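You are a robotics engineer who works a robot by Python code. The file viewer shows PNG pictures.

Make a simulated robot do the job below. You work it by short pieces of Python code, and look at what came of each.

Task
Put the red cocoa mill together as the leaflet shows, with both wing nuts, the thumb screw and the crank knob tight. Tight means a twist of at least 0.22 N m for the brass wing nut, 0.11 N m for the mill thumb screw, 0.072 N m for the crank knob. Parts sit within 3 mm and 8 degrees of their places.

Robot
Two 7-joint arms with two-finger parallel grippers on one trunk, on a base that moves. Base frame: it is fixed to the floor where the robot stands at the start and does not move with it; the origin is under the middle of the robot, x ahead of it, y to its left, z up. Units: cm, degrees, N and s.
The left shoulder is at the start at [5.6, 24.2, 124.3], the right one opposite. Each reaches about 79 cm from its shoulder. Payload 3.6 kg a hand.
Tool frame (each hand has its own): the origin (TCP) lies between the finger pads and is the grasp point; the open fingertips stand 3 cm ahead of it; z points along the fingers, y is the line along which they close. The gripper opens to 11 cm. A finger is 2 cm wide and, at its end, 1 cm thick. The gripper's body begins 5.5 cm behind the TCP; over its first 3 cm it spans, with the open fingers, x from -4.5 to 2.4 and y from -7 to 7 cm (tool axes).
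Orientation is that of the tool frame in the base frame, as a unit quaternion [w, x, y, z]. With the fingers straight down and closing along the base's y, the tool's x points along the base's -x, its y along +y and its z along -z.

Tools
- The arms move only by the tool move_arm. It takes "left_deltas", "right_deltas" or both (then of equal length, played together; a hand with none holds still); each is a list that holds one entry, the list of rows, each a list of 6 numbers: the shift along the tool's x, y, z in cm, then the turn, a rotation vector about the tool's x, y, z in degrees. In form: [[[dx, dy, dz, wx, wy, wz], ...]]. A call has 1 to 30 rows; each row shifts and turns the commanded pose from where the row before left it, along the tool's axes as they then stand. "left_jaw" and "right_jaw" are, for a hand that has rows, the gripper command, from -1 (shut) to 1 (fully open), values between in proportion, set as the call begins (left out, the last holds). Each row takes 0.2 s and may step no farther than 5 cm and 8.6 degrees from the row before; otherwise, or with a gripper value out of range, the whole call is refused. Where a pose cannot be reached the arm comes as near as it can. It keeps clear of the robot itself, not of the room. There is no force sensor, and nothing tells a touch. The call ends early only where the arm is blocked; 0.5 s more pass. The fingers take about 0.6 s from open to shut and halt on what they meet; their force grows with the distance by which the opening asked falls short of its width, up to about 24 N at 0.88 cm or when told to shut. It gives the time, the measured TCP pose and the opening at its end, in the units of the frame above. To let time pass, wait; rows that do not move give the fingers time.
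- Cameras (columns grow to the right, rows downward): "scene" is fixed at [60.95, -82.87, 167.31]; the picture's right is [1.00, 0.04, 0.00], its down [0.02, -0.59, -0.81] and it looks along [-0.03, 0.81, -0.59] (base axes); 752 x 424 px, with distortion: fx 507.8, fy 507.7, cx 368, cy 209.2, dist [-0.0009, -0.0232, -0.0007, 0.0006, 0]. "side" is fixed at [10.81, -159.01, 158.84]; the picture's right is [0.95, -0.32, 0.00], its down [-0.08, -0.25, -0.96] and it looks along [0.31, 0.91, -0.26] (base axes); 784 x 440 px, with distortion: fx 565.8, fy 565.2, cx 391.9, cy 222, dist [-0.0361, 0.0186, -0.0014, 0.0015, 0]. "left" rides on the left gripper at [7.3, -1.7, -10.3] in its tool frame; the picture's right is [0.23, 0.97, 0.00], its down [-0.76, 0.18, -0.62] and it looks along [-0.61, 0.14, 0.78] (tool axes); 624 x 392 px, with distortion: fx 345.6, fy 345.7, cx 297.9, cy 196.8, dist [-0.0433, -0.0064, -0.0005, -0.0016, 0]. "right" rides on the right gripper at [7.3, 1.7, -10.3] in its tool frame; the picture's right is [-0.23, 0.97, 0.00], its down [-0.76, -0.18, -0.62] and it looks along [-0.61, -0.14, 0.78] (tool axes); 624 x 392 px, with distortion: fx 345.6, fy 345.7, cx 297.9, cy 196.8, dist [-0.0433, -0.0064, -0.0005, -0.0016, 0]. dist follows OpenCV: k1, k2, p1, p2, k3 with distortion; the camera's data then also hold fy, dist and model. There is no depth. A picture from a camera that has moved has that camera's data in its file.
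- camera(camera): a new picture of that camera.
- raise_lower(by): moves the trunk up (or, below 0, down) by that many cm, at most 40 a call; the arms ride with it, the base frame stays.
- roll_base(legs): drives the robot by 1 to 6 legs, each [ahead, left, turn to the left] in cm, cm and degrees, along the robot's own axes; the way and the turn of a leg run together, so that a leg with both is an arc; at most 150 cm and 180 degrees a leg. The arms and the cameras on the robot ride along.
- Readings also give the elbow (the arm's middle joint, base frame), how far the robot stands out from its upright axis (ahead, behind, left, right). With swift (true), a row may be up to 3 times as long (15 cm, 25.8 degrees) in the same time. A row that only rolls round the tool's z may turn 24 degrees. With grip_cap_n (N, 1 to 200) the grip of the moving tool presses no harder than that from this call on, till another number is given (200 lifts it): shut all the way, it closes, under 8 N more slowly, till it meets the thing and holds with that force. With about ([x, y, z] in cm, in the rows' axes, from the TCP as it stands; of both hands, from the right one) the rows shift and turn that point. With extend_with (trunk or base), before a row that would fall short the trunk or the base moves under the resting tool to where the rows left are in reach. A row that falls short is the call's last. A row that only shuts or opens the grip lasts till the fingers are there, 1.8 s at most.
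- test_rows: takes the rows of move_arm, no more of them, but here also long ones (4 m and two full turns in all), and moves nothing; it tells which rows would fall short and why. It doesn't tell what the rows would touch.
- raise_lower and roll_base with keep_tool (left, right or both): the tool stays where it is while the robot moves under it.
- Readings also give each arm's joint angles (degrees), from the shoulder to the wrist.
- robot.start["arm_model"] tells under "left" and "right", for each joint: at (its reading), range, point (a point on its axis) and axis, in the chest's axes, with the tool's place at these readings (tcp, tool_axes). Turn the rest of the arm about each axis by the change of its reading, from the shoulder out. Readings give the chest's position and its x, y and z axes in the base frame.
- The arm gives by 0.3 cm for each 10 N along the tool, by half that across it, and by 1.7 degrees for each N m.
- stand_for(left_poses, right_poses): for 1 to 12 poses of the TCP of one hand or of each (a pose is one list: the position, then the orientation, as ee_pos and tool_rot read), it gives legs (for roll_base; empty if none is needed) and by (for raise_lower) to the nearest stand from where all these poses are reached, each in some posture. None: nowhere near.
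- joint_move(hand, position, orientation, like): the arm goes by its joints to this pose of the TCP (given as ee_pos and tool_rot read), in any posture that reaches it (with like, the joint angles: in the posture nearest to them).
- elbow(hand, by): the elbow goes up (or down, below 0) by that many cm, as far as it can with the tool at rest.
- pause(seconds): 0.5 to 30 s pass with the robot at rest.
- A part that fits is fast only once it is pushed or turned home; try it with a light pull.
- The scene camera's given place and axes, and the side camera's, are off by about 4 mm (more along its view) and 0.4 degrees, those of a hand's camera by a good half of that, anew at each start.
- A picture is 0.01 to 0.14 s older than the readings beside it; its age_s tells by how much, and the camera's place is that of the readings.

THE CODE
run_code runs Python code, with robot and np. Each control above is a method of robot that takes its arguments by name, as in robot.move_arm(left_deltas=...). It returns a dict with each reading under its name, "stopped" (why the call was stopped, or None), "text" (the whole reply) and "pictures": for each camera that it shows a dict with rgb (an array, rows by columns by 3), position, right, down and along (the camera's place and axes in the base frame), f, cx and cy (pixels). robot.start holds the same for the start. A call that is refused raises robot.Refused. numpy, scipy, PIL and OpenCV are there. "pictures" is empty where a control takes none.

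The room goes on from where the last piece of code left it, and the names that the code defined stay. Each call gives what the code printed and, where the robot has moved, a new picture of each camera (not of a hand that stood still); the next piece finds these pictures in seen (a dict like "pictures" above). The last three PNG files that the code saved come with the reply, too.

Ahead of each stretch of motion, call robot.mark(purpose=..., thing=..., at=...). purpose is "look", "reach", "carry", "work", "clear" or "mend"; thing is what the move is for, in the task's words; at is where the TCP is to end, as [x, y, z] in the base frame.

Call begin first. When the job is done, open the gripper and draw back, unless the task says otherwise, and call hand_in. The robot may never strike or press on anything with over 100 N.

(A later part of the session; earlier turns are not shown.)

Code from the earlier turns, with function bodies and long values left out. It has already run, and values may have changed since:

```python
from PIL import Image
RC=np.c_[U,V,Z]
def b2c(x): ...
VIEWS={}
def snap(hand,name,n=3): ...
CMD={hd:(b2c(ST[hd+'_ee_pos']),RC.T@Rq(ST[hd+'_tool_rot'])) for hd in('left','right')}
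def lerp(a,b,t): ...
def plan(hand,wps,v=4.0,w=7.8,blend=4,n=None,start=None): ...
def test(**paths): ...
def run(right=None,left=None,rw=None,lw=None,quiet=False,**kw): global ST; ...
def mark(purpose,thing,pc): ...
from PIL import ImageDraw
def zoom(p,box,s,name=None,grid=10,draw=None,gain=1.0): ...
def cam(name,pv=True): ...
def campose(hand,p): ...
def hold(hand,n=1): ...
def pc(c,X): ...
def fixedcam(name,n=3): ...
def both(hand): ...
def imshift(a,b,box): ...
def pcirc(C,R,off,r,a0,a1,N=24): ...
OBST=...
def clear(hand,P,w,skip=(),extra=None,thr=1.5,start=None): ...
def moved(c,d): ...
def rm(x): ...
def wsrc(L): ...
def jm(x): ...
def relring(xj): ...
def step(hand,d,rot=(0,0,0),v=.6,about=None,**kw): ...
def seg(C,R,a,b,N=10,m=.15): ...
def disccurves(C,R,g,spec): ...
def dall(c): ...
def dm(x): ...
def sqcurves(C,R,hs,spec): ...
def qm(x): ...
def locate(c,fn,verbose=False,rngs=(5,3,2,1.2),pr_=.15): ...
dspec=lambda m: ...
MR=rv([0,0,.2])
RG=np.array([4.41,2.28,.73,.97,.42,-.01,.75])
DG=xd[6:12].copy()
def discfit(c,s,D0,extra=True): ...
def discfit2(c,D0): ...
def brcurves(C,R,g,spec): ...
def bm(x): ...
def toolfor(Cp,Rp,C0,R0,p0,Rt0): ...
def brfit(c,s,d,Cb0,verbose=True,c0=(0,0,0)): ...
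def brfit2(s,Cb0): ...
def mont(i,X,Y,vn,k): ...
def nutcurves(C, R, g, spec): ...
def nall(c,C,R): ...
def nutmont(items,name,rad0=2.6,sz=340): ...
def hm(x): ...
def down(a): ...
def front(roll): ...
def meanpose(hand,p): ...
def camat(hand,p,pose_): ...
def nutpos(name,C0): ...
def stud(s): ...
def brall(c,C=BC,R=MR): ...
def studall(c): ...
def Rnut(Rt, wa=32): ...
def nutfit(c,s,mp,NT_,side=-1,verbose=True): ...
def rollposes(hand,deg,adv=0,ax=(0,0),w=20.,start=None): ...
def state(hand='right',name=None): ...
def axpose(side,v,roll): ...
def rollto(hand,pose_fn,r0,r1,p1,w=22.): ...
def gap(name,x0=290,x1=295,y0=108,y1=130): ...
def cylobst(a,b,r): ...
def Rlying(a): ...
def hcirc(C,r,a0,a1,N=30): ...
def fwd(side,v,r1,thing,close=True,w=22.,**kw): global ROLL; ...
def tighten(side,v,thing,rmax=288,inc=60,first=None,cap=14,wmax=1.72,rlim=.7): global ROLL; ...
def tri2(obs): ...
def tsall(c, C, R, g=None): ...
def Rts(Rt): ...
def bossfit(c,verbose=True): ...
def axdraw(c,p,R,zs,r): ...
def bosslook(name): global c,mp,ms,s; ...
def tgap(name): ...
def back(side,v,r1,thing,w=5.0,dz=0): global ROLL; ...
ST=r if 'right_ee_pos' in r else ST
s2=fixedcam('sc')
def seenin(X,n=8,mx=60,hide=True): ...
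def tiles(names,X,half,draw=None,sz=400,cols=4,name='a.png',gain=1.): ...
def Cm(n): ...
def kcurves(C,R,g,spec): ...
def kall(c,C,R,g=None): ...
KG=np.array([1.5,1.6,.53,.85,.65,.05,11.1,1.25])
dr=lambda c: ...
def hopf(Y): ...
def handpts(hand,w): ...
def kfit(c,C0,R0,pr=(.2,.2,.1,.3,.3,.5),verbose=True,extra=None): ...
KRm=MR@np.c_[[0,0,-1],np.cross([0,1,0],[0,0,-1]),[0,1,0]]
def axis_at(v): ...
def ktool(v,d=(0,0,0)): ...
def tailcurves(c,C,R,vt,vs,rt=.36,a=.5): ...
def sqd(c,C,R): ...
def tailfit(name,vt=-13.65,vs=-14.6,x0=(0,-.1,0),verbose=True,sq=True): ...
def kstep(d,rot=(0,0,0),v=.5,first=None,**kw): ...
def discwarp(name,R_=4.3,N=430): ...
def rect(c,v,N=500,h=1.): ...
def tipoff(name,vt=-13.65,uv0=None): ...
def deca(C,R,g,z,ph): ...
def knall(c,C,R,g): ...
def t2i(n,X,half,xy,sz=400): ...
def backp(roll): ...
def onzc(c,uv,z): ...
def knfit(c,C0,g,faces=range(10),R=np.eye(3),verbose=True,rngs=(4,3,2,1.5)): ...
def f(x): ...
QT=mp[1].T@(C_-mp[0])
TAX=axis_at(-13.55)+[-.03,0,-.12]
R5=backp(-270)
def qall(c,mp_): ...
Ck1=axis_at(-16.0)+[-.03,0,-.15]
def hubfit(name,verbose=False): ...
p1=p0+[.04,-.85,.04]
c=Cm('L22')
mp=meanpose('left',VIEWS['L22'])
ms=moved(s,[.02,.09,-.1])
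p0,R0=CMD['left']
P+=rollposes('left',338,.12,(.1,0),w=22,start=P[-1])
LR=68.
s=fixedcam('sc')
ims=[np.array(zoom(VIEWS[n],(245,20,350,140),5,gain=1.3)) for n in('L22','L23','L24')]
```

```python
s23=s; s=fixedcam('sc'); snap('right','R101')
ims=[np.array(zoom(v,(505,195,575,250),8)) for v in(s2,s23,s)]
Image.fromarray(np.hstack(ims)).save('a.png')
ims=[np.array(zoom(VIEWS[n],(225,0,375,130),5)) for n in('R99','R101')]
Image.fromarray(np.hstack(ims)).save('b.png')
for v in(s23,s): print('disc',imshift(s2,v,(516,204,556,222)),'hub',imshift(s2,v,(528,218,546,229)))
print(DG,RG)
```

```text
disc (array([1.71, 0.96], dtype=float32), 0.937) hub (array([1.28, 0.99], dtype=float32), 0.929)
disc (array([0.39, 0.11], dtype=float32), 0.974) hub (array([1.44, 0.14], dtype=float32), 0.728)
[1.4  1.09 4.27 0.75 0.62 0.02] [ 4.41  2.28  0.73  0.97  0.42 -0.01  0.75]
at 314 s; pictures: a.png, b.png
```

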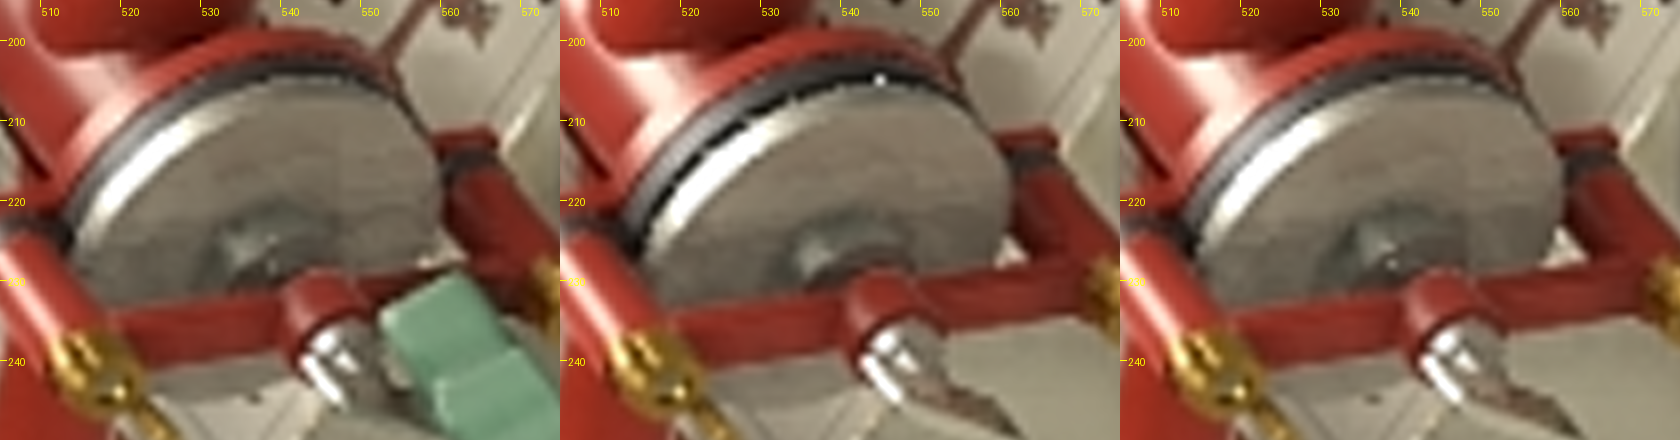

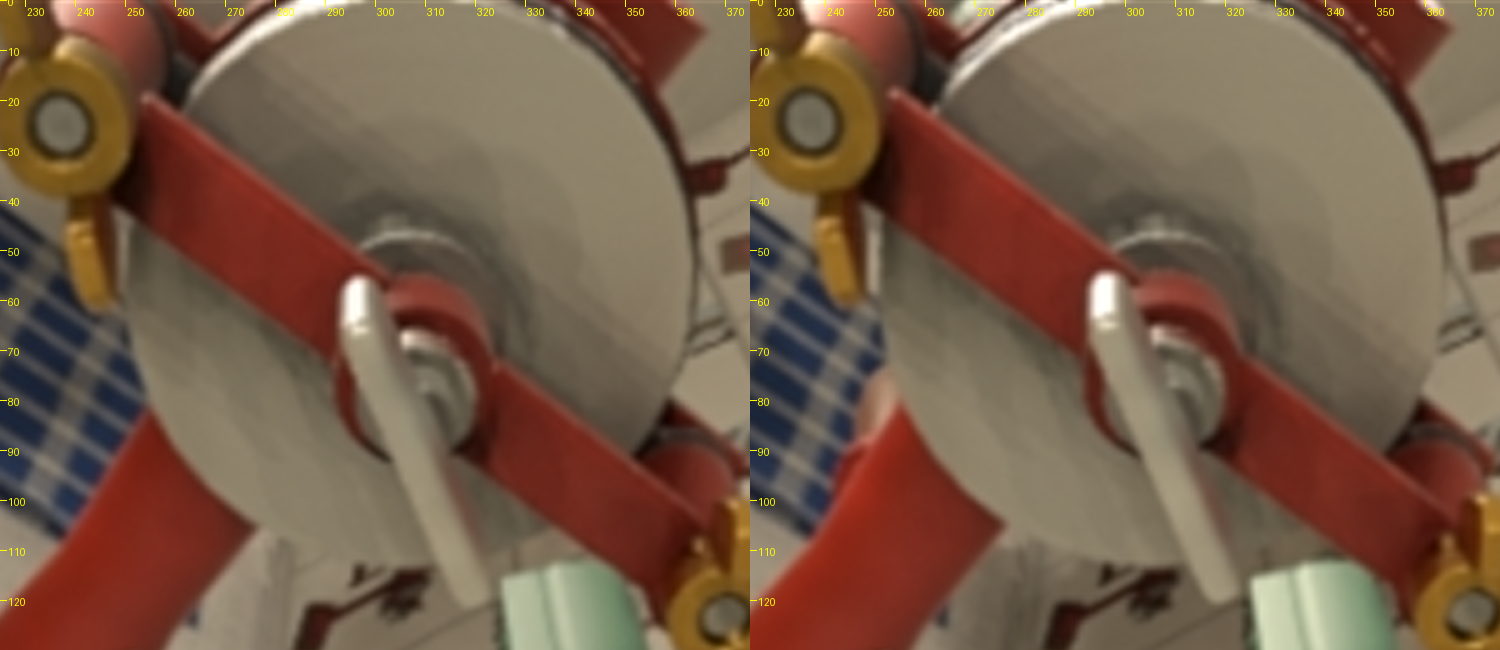

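```python
ax=[]
for n in('L22','L23','L24'):
    v=VIEWS[n]; m_=lerp(campose('left',v),(b2c(v['tp']),RC.T@v['tR']),.5); ax.append(m_[0]+m_[1]@[.1,0,0])
print(np.round(ax,2)); KA=np.mean(ax,0)+[-.08,0,-.03]
def lback(v,r1,w=4.4):
    global LR
    p1=np.array([KA[0],v,KA[2]]); mark('work','crank knob',p1)
    r=run(left=hold('left',1)+rollto('left',backp,LR,r1,p1),lw=w,quiet=True); LR=r1; return r
def lfwd(v,r1,close=True,w=22.,**kw):
    global LR
    p1=np.array([KA[0],v,KA[2]]); mark('work','crank knob',p1)
    r=run(left=(hold('left',1) if close else [])+rollto('left',backp,LR,r1,p1,w),lw=0,quiet=True,**kw); LR=r1; return r
def crankang():
    s=fixedcam('sc',2); ms=moved(s,[.02,.09,-.1]); a=np.asarray(s['rgb'],np.float32)
    sh=imshift(sref,s,(476,203,494,222)); print('handle shift px',sh,'disc',imshift(s2,s,(516,204,556,222))); return s
sref=s
lback(-9.8,-256); state('left','L25')
zoom(VIEWS['L25'],(230,20,370,190),5,'a.png',gain=1.3)
lfwd(-9.85,68); state('left','L26'); s=crankang()
zoom(s,(470,155,570,250),8,'b.png')
```

```text
[[ 84.18  -9.76 110.12]
 [ 84.26 -10.28 109.89]
 [ 84.33  -9.88 109.94]]
tool err xyz [-0.1   0.01  0.06] rot [-0.01  0.13 -0.61] uvz [ 0.1  -0.06  0.02] w 4.46 v -9.86 j7 145.4 elb [ 55.5  12.8 107.5] t 317.6
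tool err xyz [-0.15 -0.03  0.17] rot [0.05 0.16 0.12] uvz [ 0.15 -0.17 -0.03] w 3.06 v -10.02 j7 -167.6 elb [ 56.8  10.1 101.1] t 321.7
handle shift px (array([ 1.3 , -0.84], dtype=float32), 0.608) disc (array([0.02, 0.1 ], dtype=float32), 0.985)
at 322 s; pictures: scene, side, a.png, b.png
```

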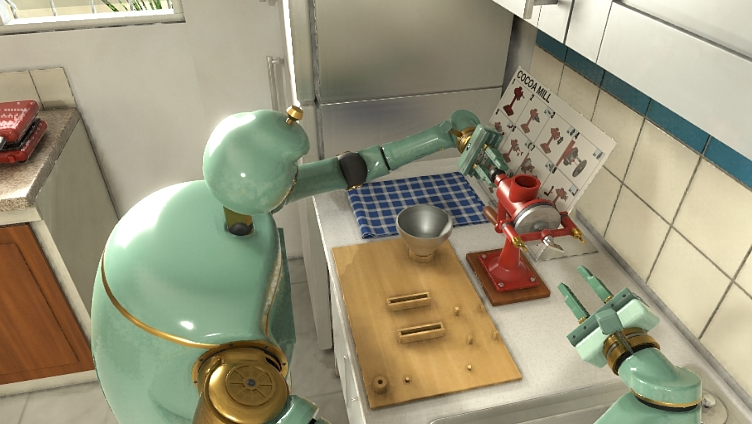

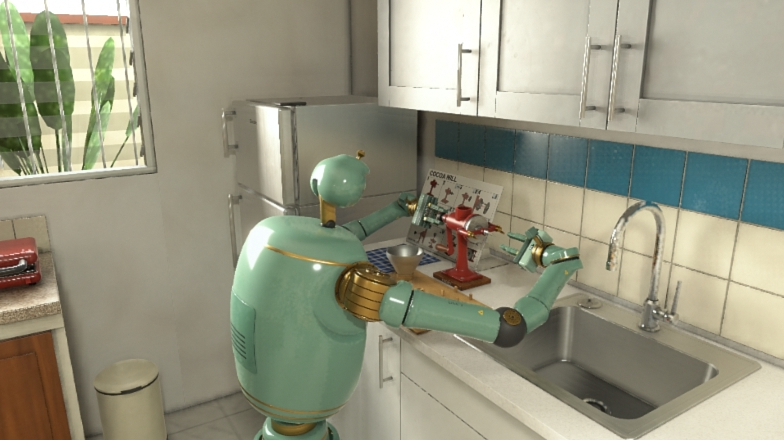

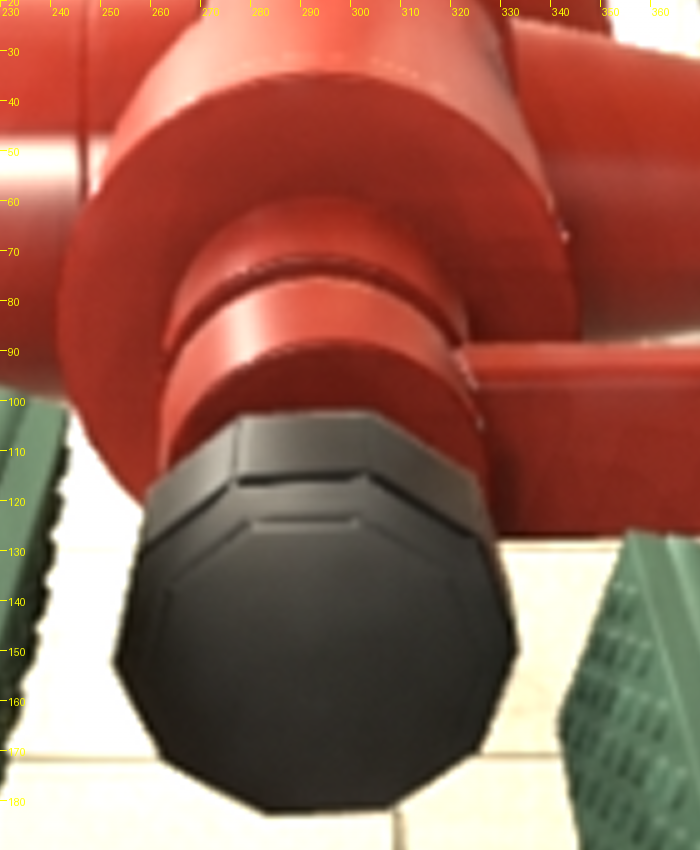

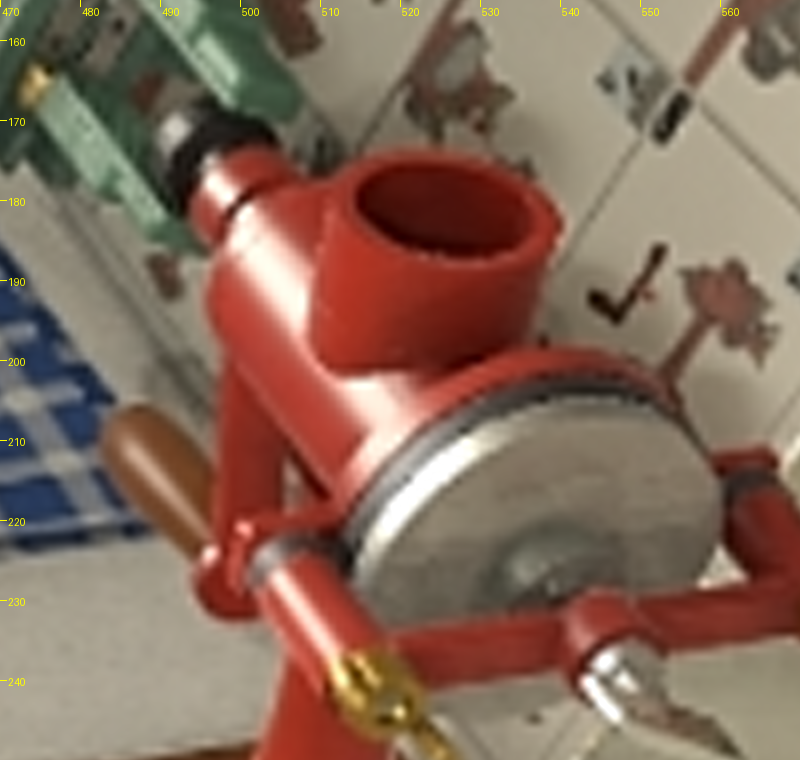

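```python
Rh=front(-65); Th=np.array([84.35,-33.35,110.02])
p1=np.array([KA[0],-9.9,KA[2]+.03])
PL=hold('left',1)+rollto('left',backp,LR,-256,p1)
PR=hold('right',1)+plan('right',[(Th+[0,-6,0],Rh),(Th,Rh)],n=len(PL)-1,blend=3)
OBST.pop('rhand',None); test(right=PR,left=PL); clear('right',PR+[(Th+[0,.8,0],Rh)],10.2,thr=1.6)
mark('reach','turning disc, to hold the auger still for the crank knob',Th+[0,.8,0])
r=run(right=PR,left=PL,rw=10.2,lw=4.4,quiet=True); LR=-256.; state('left','L27'); state('right','R102')
s=crankang(); ms=moved(s,[.02,.09,-.1]); mp=meanpose('right',VIEWS['R102']); print('tips',mp[0]+3*mp[1][:,2])
def tipdraw(c,mp_,w): return [(pc(c,mp_[0]+np.array([[1,sg*w/2,1],[1,sg*w/2,3],[-1,sg*w/2,3],[-1,sg*w/2,1]])@mp_[1].T),(255,0,255),'line') for sg in(1,-1)]
zoom(s,(470,155,600,270),8,'b.png',draw=tipdraw(ms,mp,10.2))
```

```text
{'right': 17, 'left': 17} every row is in reach
clear {('finger', 'discon'): (0.73, 17.0), ('finger', 'ringon'): (0.58, 17.5), ('finger', 'flange'): (1.07, 17.5), ('body', 'ts'): (1.54, 17.5)}
tool err xyz [-0.15  0.01 -0.13] rot [ 0.   -0.08 -0.6 ] uvz [0.15 0.13 0.03] w 4.38 v -9.77 j7 146.1 elb [ 55.5  13.1 107.4] t 326.2
tool err xyz [-0.    0.05  0.13] rot [0.59 0.06 0.04] uvz [0.02 0.13 0.04] w 10.18 v -33.22 j7 -149.3 elb [ 60.3 -64.6 100.9] t 326.2
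handle shift px (array([ 1.05, -0.65], dtype=float32), 0.634) disc (array([-0.04,  0.16], dtype=float32), 0.976)
tips [ 84.35 -30.22 110.03]
at 326 s; pictures: scene, right, left, side, b.png
```

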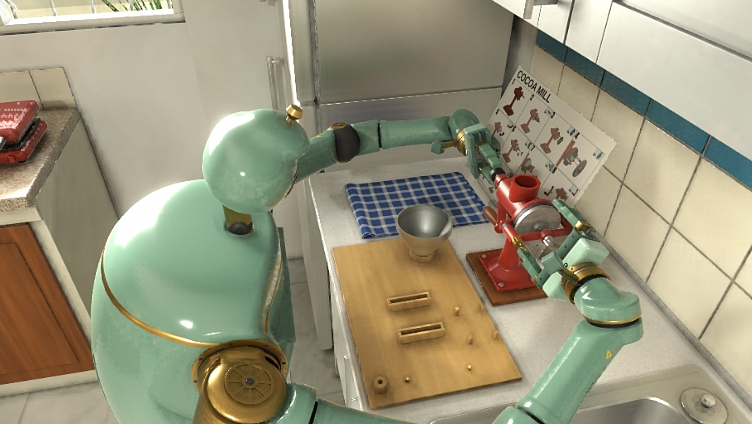

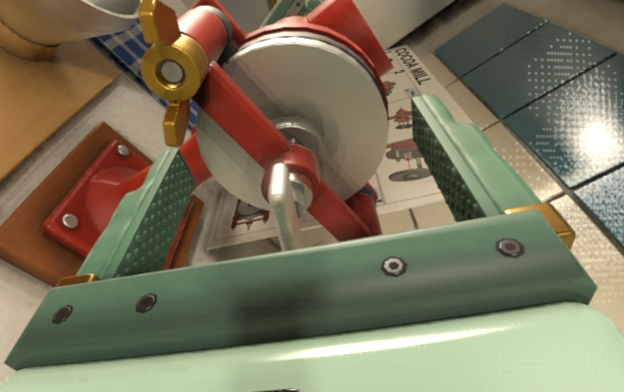

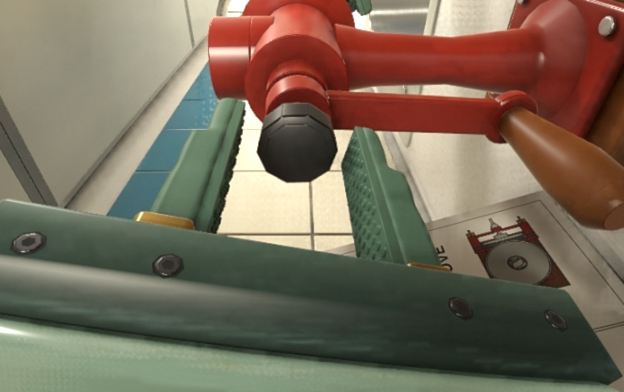

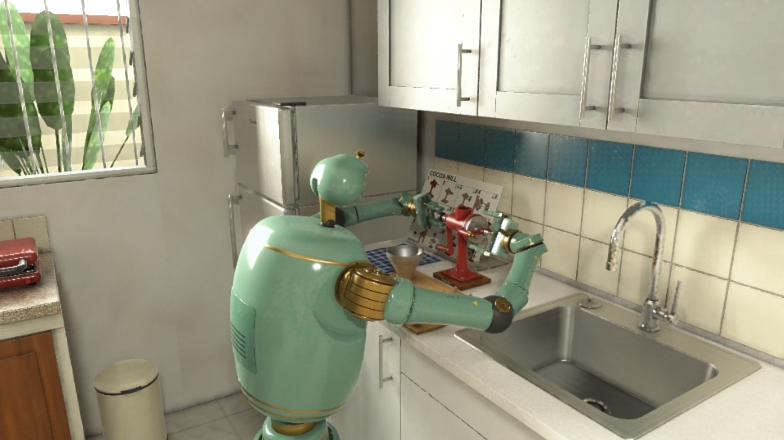

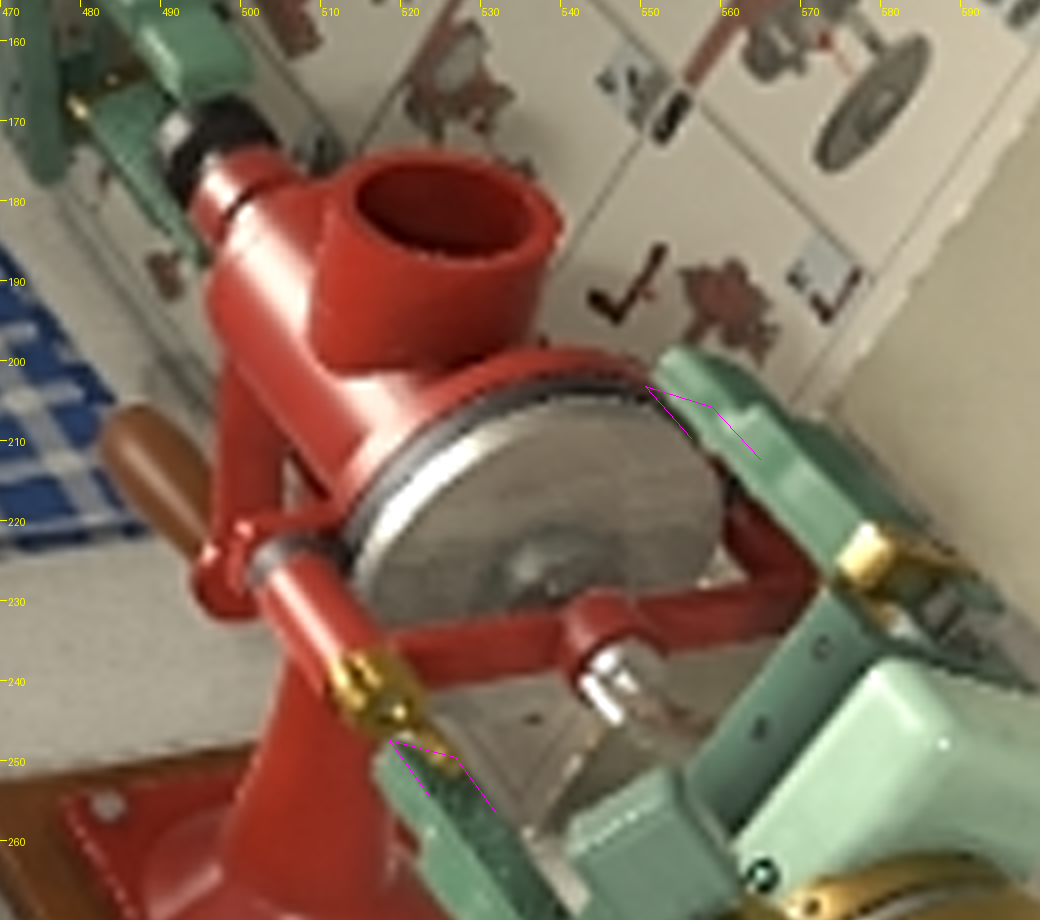

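```python
p1=CMD['right'][0]+[0,.72,0]; mark('reach','turning disc, to hold the auger still for the crank knob',p1)
r=run(right=plan('right',[(p1,Rh)],v=.4),quiet=True); state('right','R103'); mp=meanpose('right',VIEWS['R103']); print('tips',mp[0]+3*mp[1][:,2])
if -29.75<(mp[0]+3*mp[1][:,2])[1]<-29.36:
    r=run(right=hold('right',1),rw=0,quiet=True); state('right','R104')
    s=crankang(); zoom(s,(500,185,590,265),11,'b.png'); zoom(VIEWS['R104'],(140,0,480,260),3.5,'a.png')
```

```text
tool err xyz [-0.19  0.08  0.17] rot [0.53 0.02 0.  ] uvz [ 0.21  0.17 -0.01] w 10.18 v -32.46 j7 -149.2 elb [ 60.3 -63.9 100.9] t 327.4
tips [ 84.54 -29.46 109.99]
tool err xyz [-0.22  0.07  0.21] rot [ 0.52 -0.    0.12] uvz [ 0.23  0.21 -0.03] w 8.54 v -32.42 j7 -149.1 elb [ 60.3 -63.9 100.9] t 328.9
handle shift px (array([ 0.94, -0.48], dtype=float32), 0.721) disc (array([0.34, 0.05], dtype=float32), 0.918)
at 329 s; pictures: scene, right, side, b.png, a.png
```

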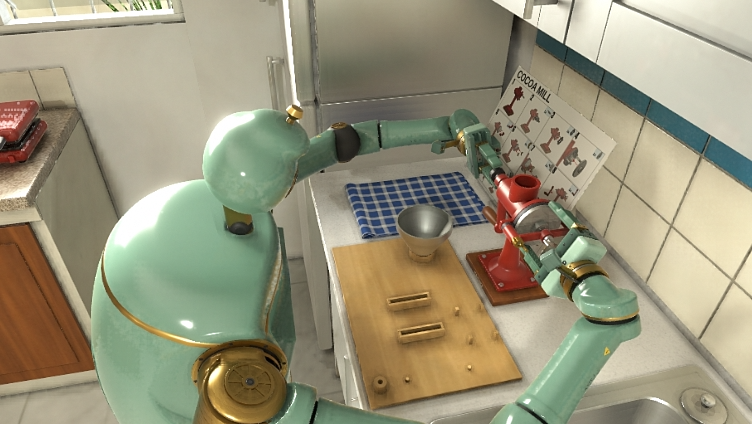

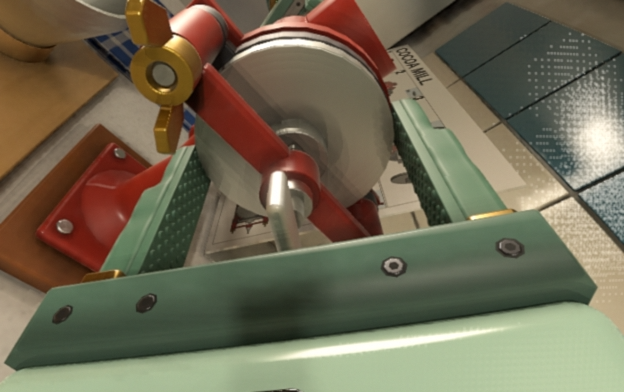

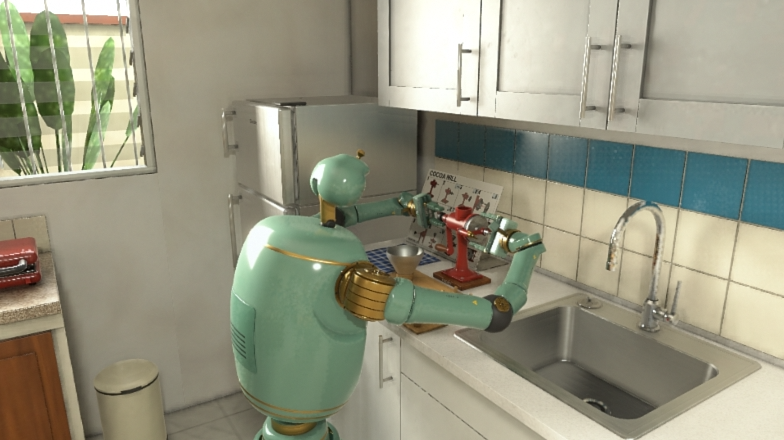

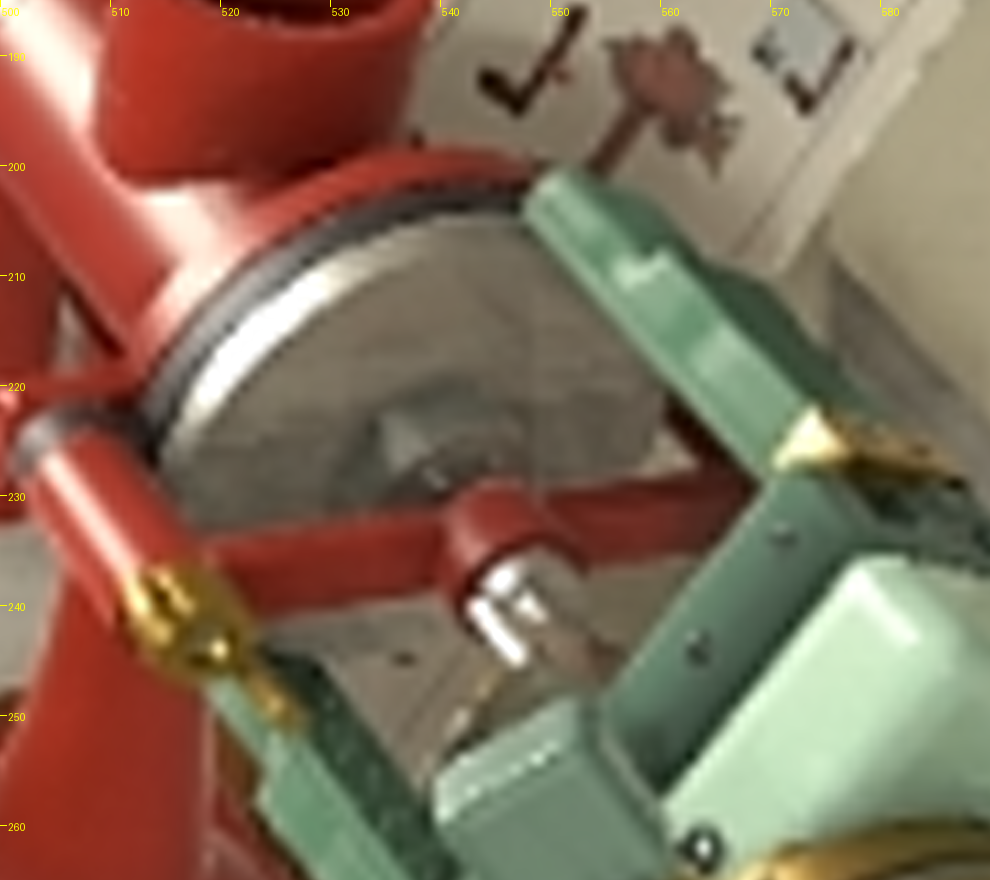

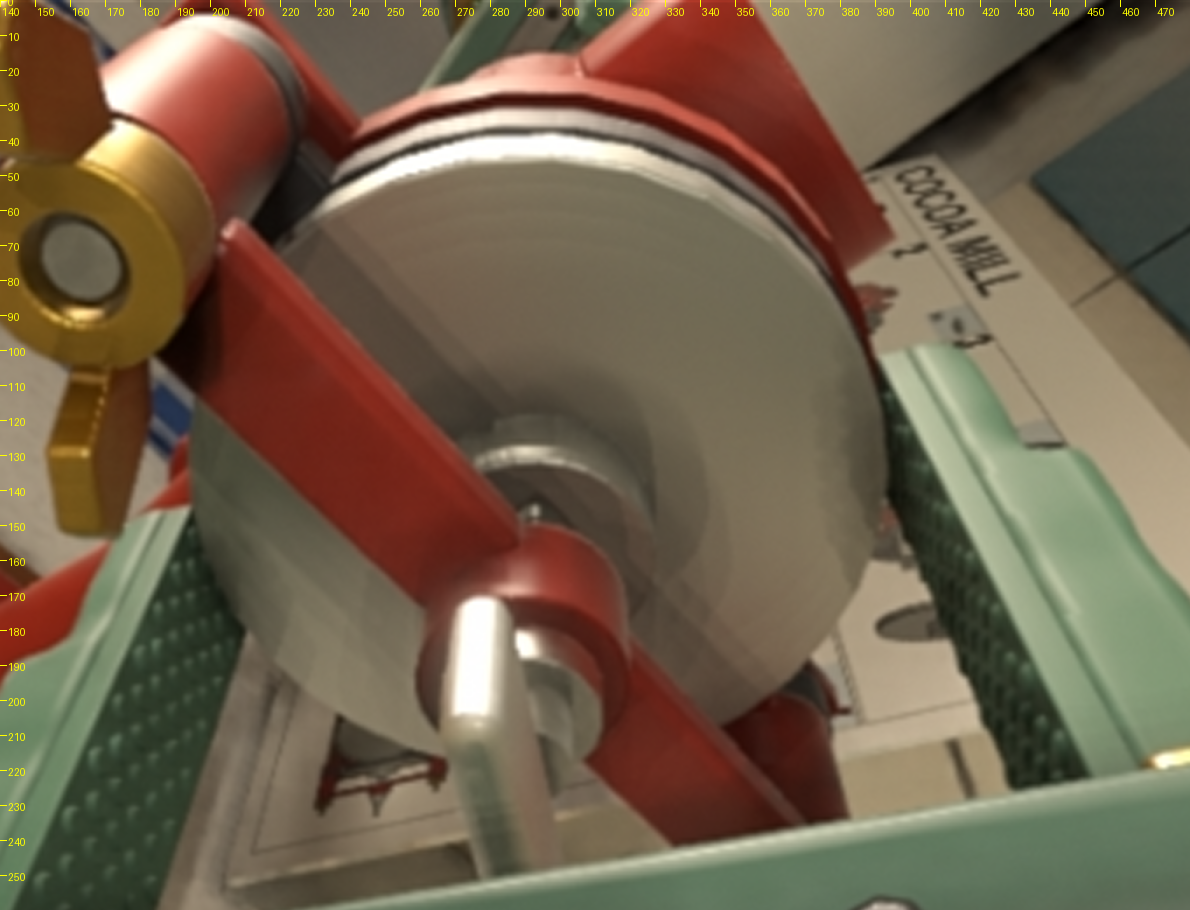

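```python
def twist():
    bl=both('left'); br=both('right'); zl=(CMD['left'][1].T@bl[3:])[2]; zr=(CMD['right'][1].T@br[3:])[2]
    print('roll',LR,'left rz',round(zl,2),'right rz',round(zr,2),'wl',ST['left_gripper_width'],'wr',ST['right_gripper_width'],'left v',round(CMD['left'][0][1]+bl[1],2),'j7r',ST['right_joint angles'][6],'t',ST['clock'],ST['stopped']); return zl,zr
twist()
lfwd(-10.02,68,grip_cap_n=12); twist(); snap('left','L28'); s=crankang()
ims=[np.array(zoom(VIEWS[n],(245,50,350,190),5,gain=1.3)) for n in('L24','L26','L28')]
Image.fromarray(np.hstack(ims)).save('a.png')
```

```text
roll -256.0 left rz -0.47 right rz 0.12 wl 4.38 wr 8.54 left v -9.84 j7r -149.1 t 328.9 None
roll 68 left rz -0.42 right rz 0.17 wl 3.11 wr 8.54 left v -9.98 j7r -148.9 t 333.3 None
handle shift px (array([ 1.26, -0.91], dtype=float32), 0.549) disc (array([-0.11, -0.44], dtype=float32), 0.926)
at 333 s; pictures: scene, left, side, a.png
```

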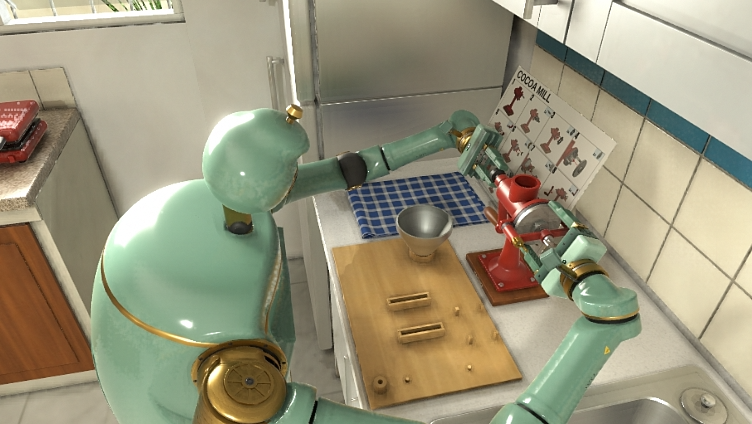

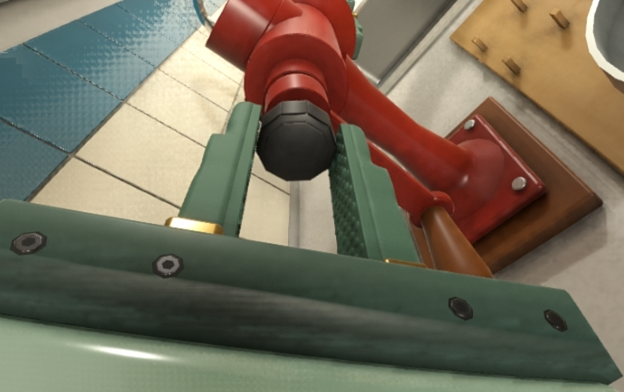

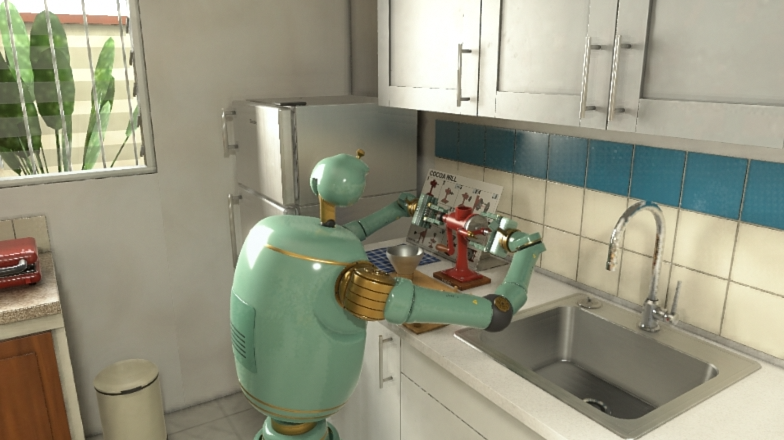

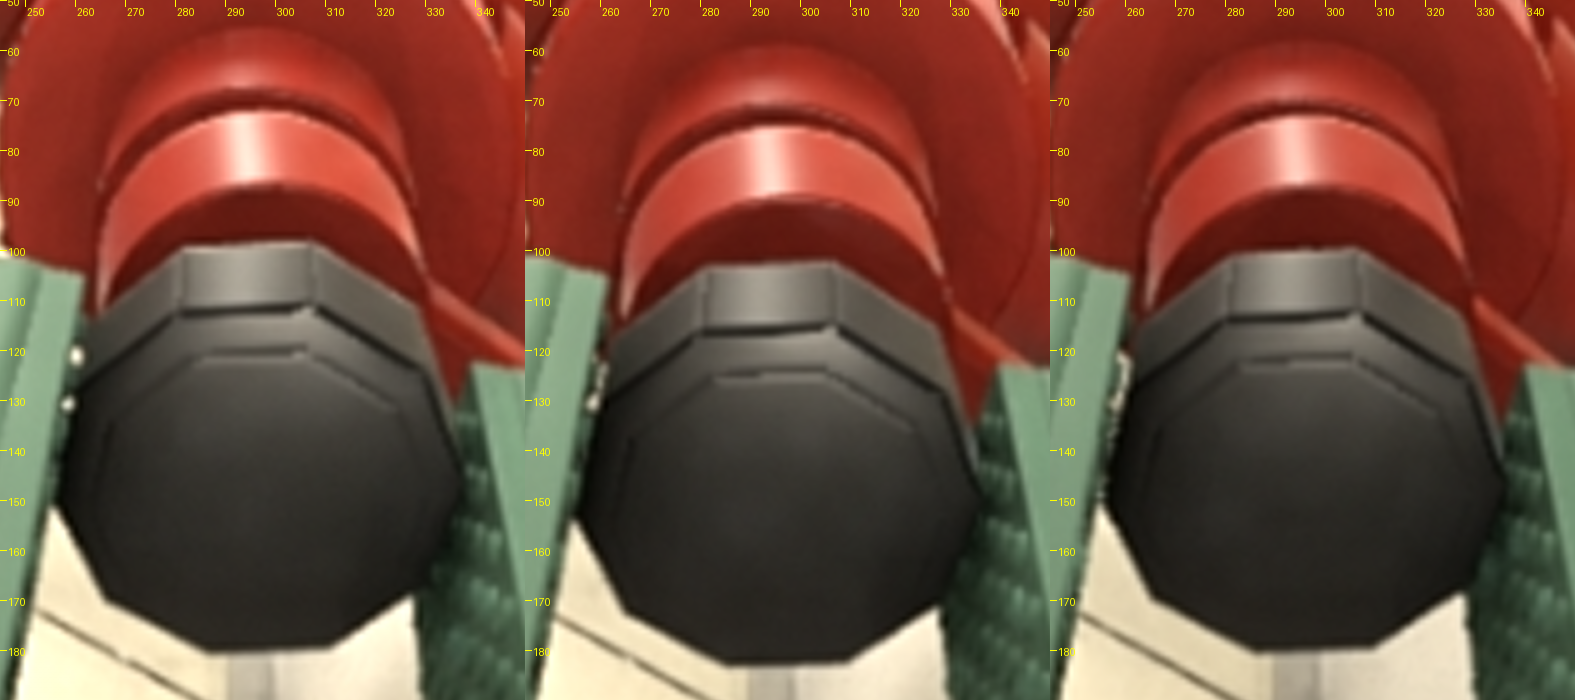

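```python
import inspect
print(LR, CMD['left'][0] if isinstance(CMD['left'],(tuple,list)) else CMD['left'])
twist()
```

```text
68 [ 84.18 -10.02 109.95]
roll 68 left rz -0.42 right rz 0.17 wl 3.11 wr 8.54 left v -9.98 j7r -148.9 t 333.3 None
at 333 s; pictures: none, as the robot has not moved
```

```python
s=fixedcam('sc',4)
print(KA)
tiles(['L24','L26','L28',s],(84.18,-11.5,109.95),4.5,cols=2,sz=600,name='a.png')
Image.fromarray(np.asarray(cam('L28')['rgb']).astype(np.uint8)).resize((1248,784)).save('b.png')
```

```text
[ 84.18  -9.98 109.95]
at 333 s; pictures: a.png, b.png
```

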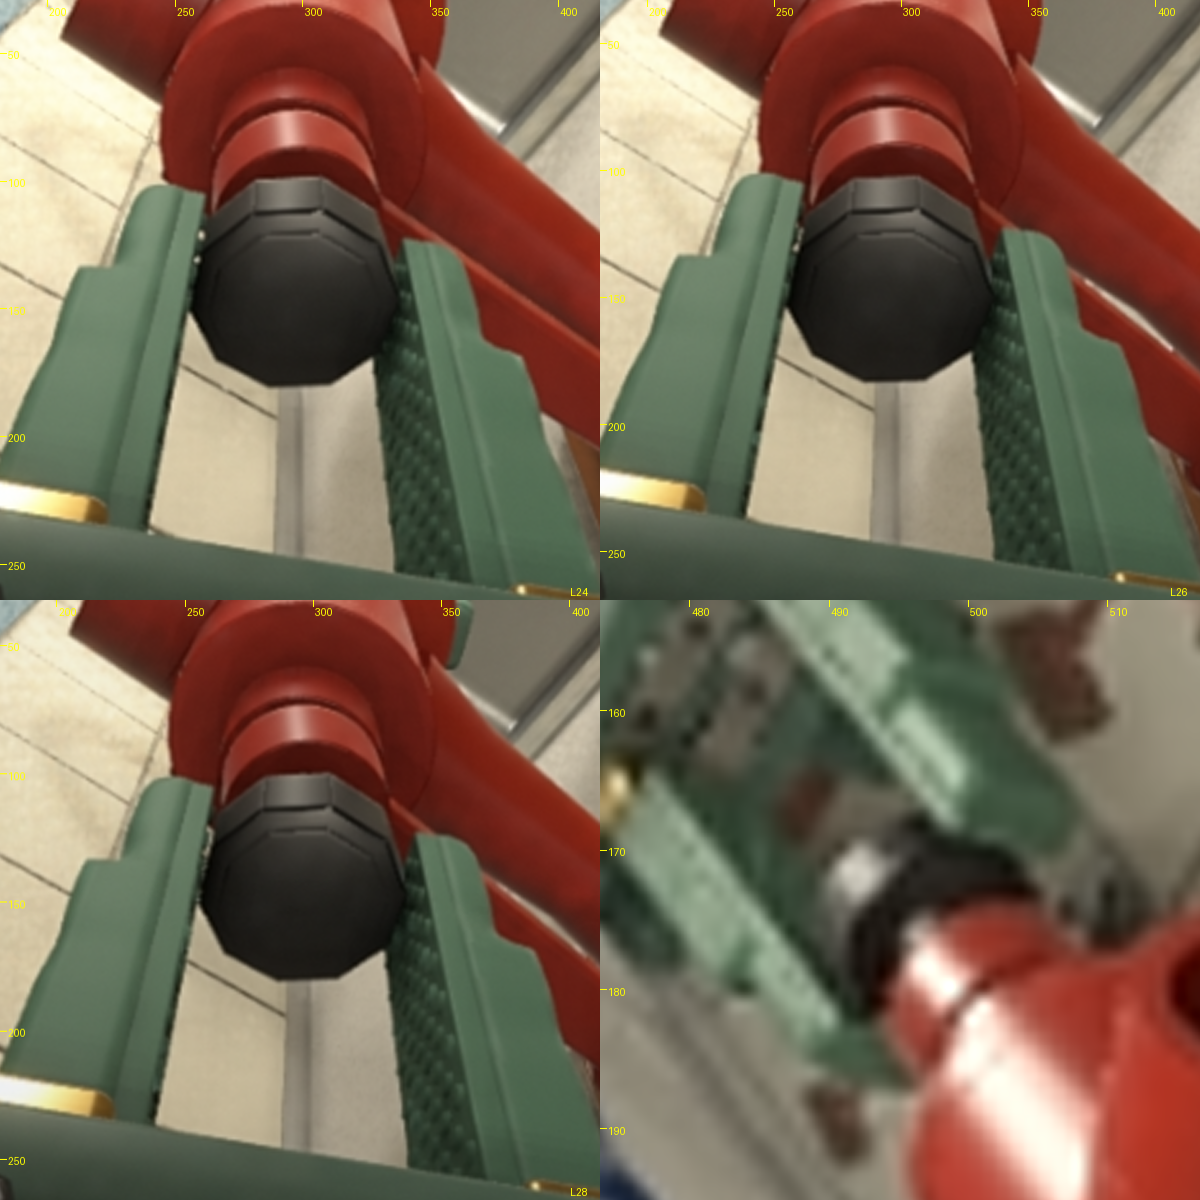

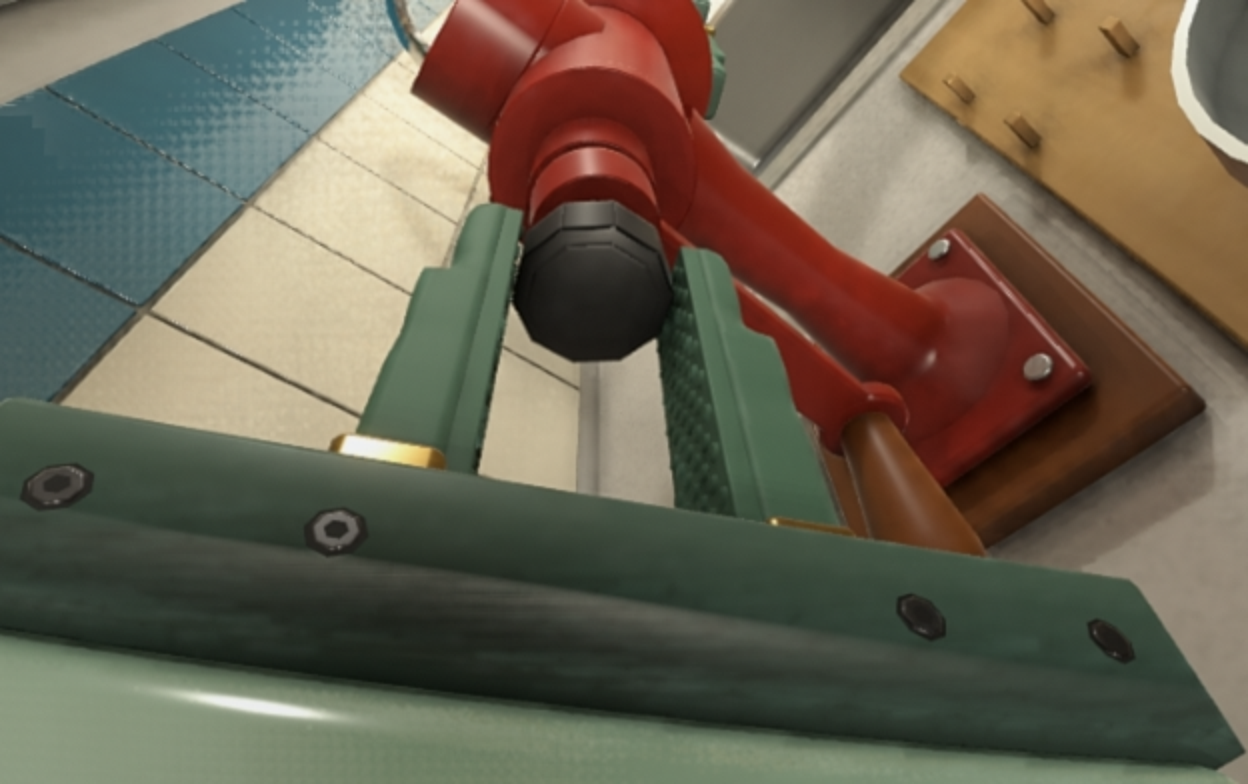

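```python
names=[n for n in VIEWS if n.startswith('L')]
print(names)
for n in names[-14:]:
    v=VIEWS[n]; print(n,b2c(v['tp']).round(2),(RC.T@v['tR'])[:,2].round(2),(RC.T@v['tR'])[:,0].round(2),v['w'])
ims=[]
for n in names[-12:]:
    im=zoom(cam(n),(220,30,380,210),2.5,grid=20); ImageDraw.Draw(im).text((360,430),n,fill=(255,255,0)); ims.append(np.array(im))
Image.fromarray(np.vstack([np.hstack(ims[i:i+4]) for i in range(0,12,4)])).save('a.png')
```

```text
['L0', 'L1', 'L2', 'L3', 'L4', 'L5', 'L6', 'L7', 'L8', 'L9', 'L10', 'L11', 'L12', 'L13', 'L14', 'L15', 'L16', 'L17', 'L18', 'L19', 'L20', 'L21', 'L22', 'L23', 'L24', 'L25', 'L26', 'L27', 'L28']
L15 [ 84.09 -12.98 106.09] [ 0.02 -0.99  0.11] [0.05 0.11 0.99] 4.57
L16 [ 53.13 -32.19  99.14] [-0.01 -0.   -1.  ] [ 0.94  0.34 -0.01] 4.57
L17 [ 55.54 -36.73  97.68] [-0.01  0.   -1.  ] [ 0.94  0.35 -0.  ] 4.57
L18 [ 55.5  -36.45  95.97] [-0.01  0.   -1.  ] [ 0.94  0.35 -0.01] 4.57
L19 [ 55.46 -36.56  95.94] [-0.01  0.   -1.  ] [ 0.94  0.35 -0.01] 3.04
L20 [ 84.49  -8.82 110.06] [ 0. -1.  0.] [-1. -0.  0.] 3.04
L21 [ 84.28  -9.17 109.79] [ 0. -1.  0.] [-1. -0.  0.] 3.04
L22 [ 84.29  -9.75 110.14] [ 0. -1.  0.] [-1. -0.  0.] 3.04
L23 [ 84.39 -10.37 109.89] [ 0.01 -1.    0.  ] [-0.92 -0.    0.38] 3.04
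L24 [ 84.45  -9.82 109.89] [ 0.01 -1.    0.  ] [-0.93 -0.    0.38] 3.04
L25 [ 84.35  -9.81 109.96] [ 0. -1. -0.] [-0.97 -0.   -0.23] 4.46
L26 [ 84.33  -9.93 109.85] [ 0. -1.  0.] [-0.93 -0.    0.37] 3.06
L27 [ 84.33  -9.72 110.03] [ 0. -1.  0.] [-0.97 -0.   -0.23] 4.38
L28 [ 84.32  -9.99 109.93] [ 0. -1.  0.] [-0.92  0.    0.38] 3.11
at 333 s; pictures: a.png
```

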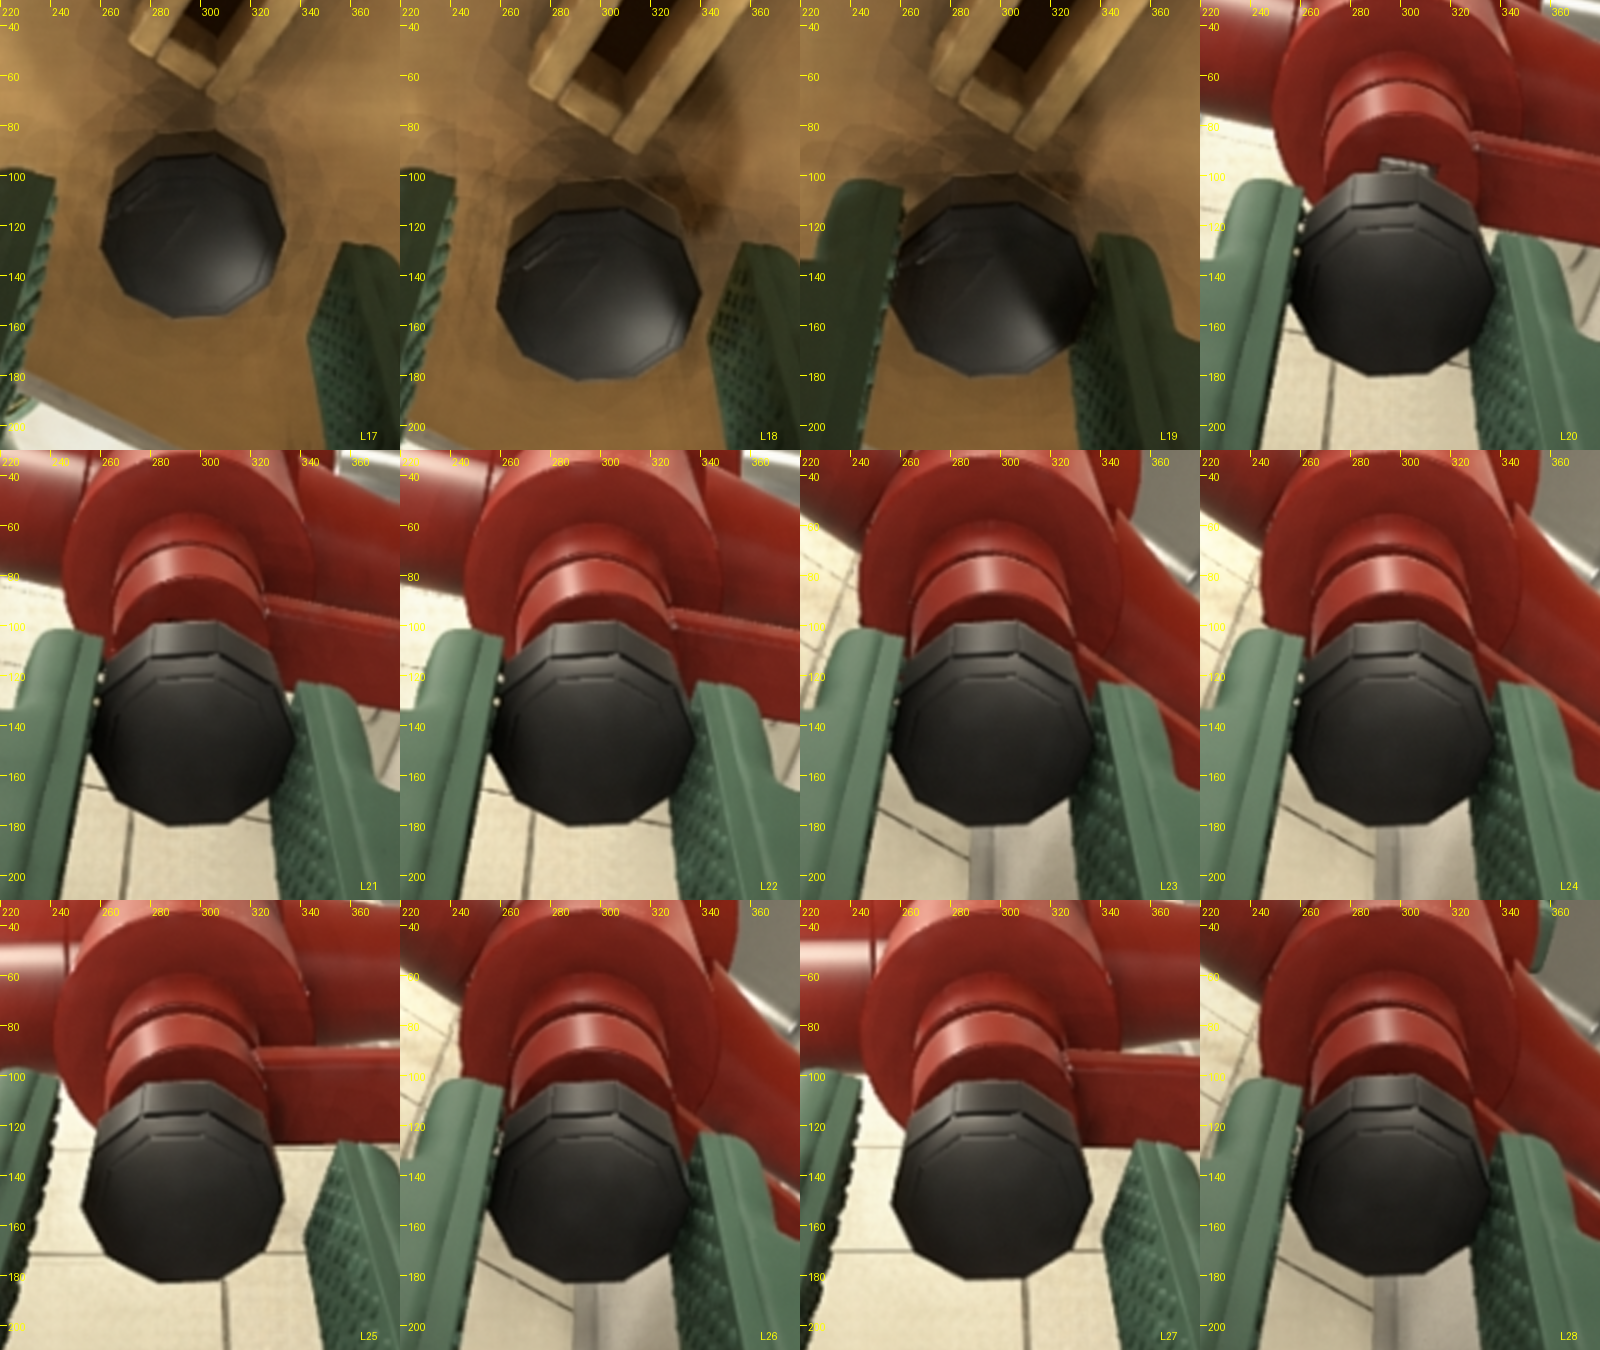

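```python
from scipy.ndimage import gaussian_filter1d
def prof(n,x0,x1,y0,y1):
    a=np.asarray(VIEWS[n]['rgb'],np.float32)[y0:y1,x0:x1].mean(1); return a
def edge(sig,y0,lo,hi,sgn):
    g=np.gradient(sig)*sgn; i=lo-y0+np.argmax(g[lo-y0:hi-y0]); d=(g[i-1]-g[i+1])/(2*(g[i-1]-2*g[i]+g[i+1])); return y0+i+d
for n,xc in [('L21',295),('L22',297),('L23',294),('L24',294),('L25',292),('L26',293),('L27',295),('L28',296)]:
    a=prof(n,xc-3,xc+4,50,200); R=a[:,0]; G=a[:,1]
    e_hubfar=edge(G,50,62,80,1); e_hubnear=edge(G,50,76,94,-1); e_k=edge(G,50,94,106,1); e_k2=edge(G,50,106,118,-1); e_kb=edge(G,50,172,190,1)
    print(n,'hubfar %.2f hubnear %.2f knobfar %.2f knobmid %.2f knobbot %.2f | gap %.2f  size %.2f'%(e_hubfar,e_hubnear,e_k,e_k2,e_kb,e_k-e_hubnear,e_kb-e_k))
tiles(['L11','L12','L13','L14','L15','L20'],(84.2,-14,110),3.5,cols=3,sz=500,name='a.png')
```

```text
L21 hubfar 68.37 hubnear 81.00 knobfar 98.23 knobmid 110.88 knobbot 180.46 | gap 17.23  size 82.23
L22 hubfar 73.57 hubnear 87.24 knobfar 98.13 knobmid 110.71 knobbot 180.35 | gap 10.89  size 82.22
L23 hubfar 72.69 hubnear 86.85 knobfar 98.78 knobmid 110.81 knobbot 180.67 | gap 11.93  size 81.89
L24 hubfar 72.42 hubnear 86.79 knobfar 98.80 knobmid 110.82 knobbot 180.69 | gap 12.01  size 81.90
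L25 hubfar 75.34 hubnear 88.40 knobfar 102.06 knobmid 114.05 knobbot 183.14 | gap 13.66  size 81.08
L26 hubfar 75.40 hubnear 89.45 knobfar 102.94 knobmid 114.90 knobbot 183.26 | gap 13.49  size 80.32
L27 hubfar 74.40 hubnear 87.32 knobfar 101.81 knobmid 113.94 knobbot 181.99 | gap 14.50  size 80.18
L28 hubfar 73.20 hubnear 87.07 knobfar 100.06 knobmid 112.15 knobbot 180.31 | gap 12.99  size 80.25
at 333 s; pictures: a.png
```

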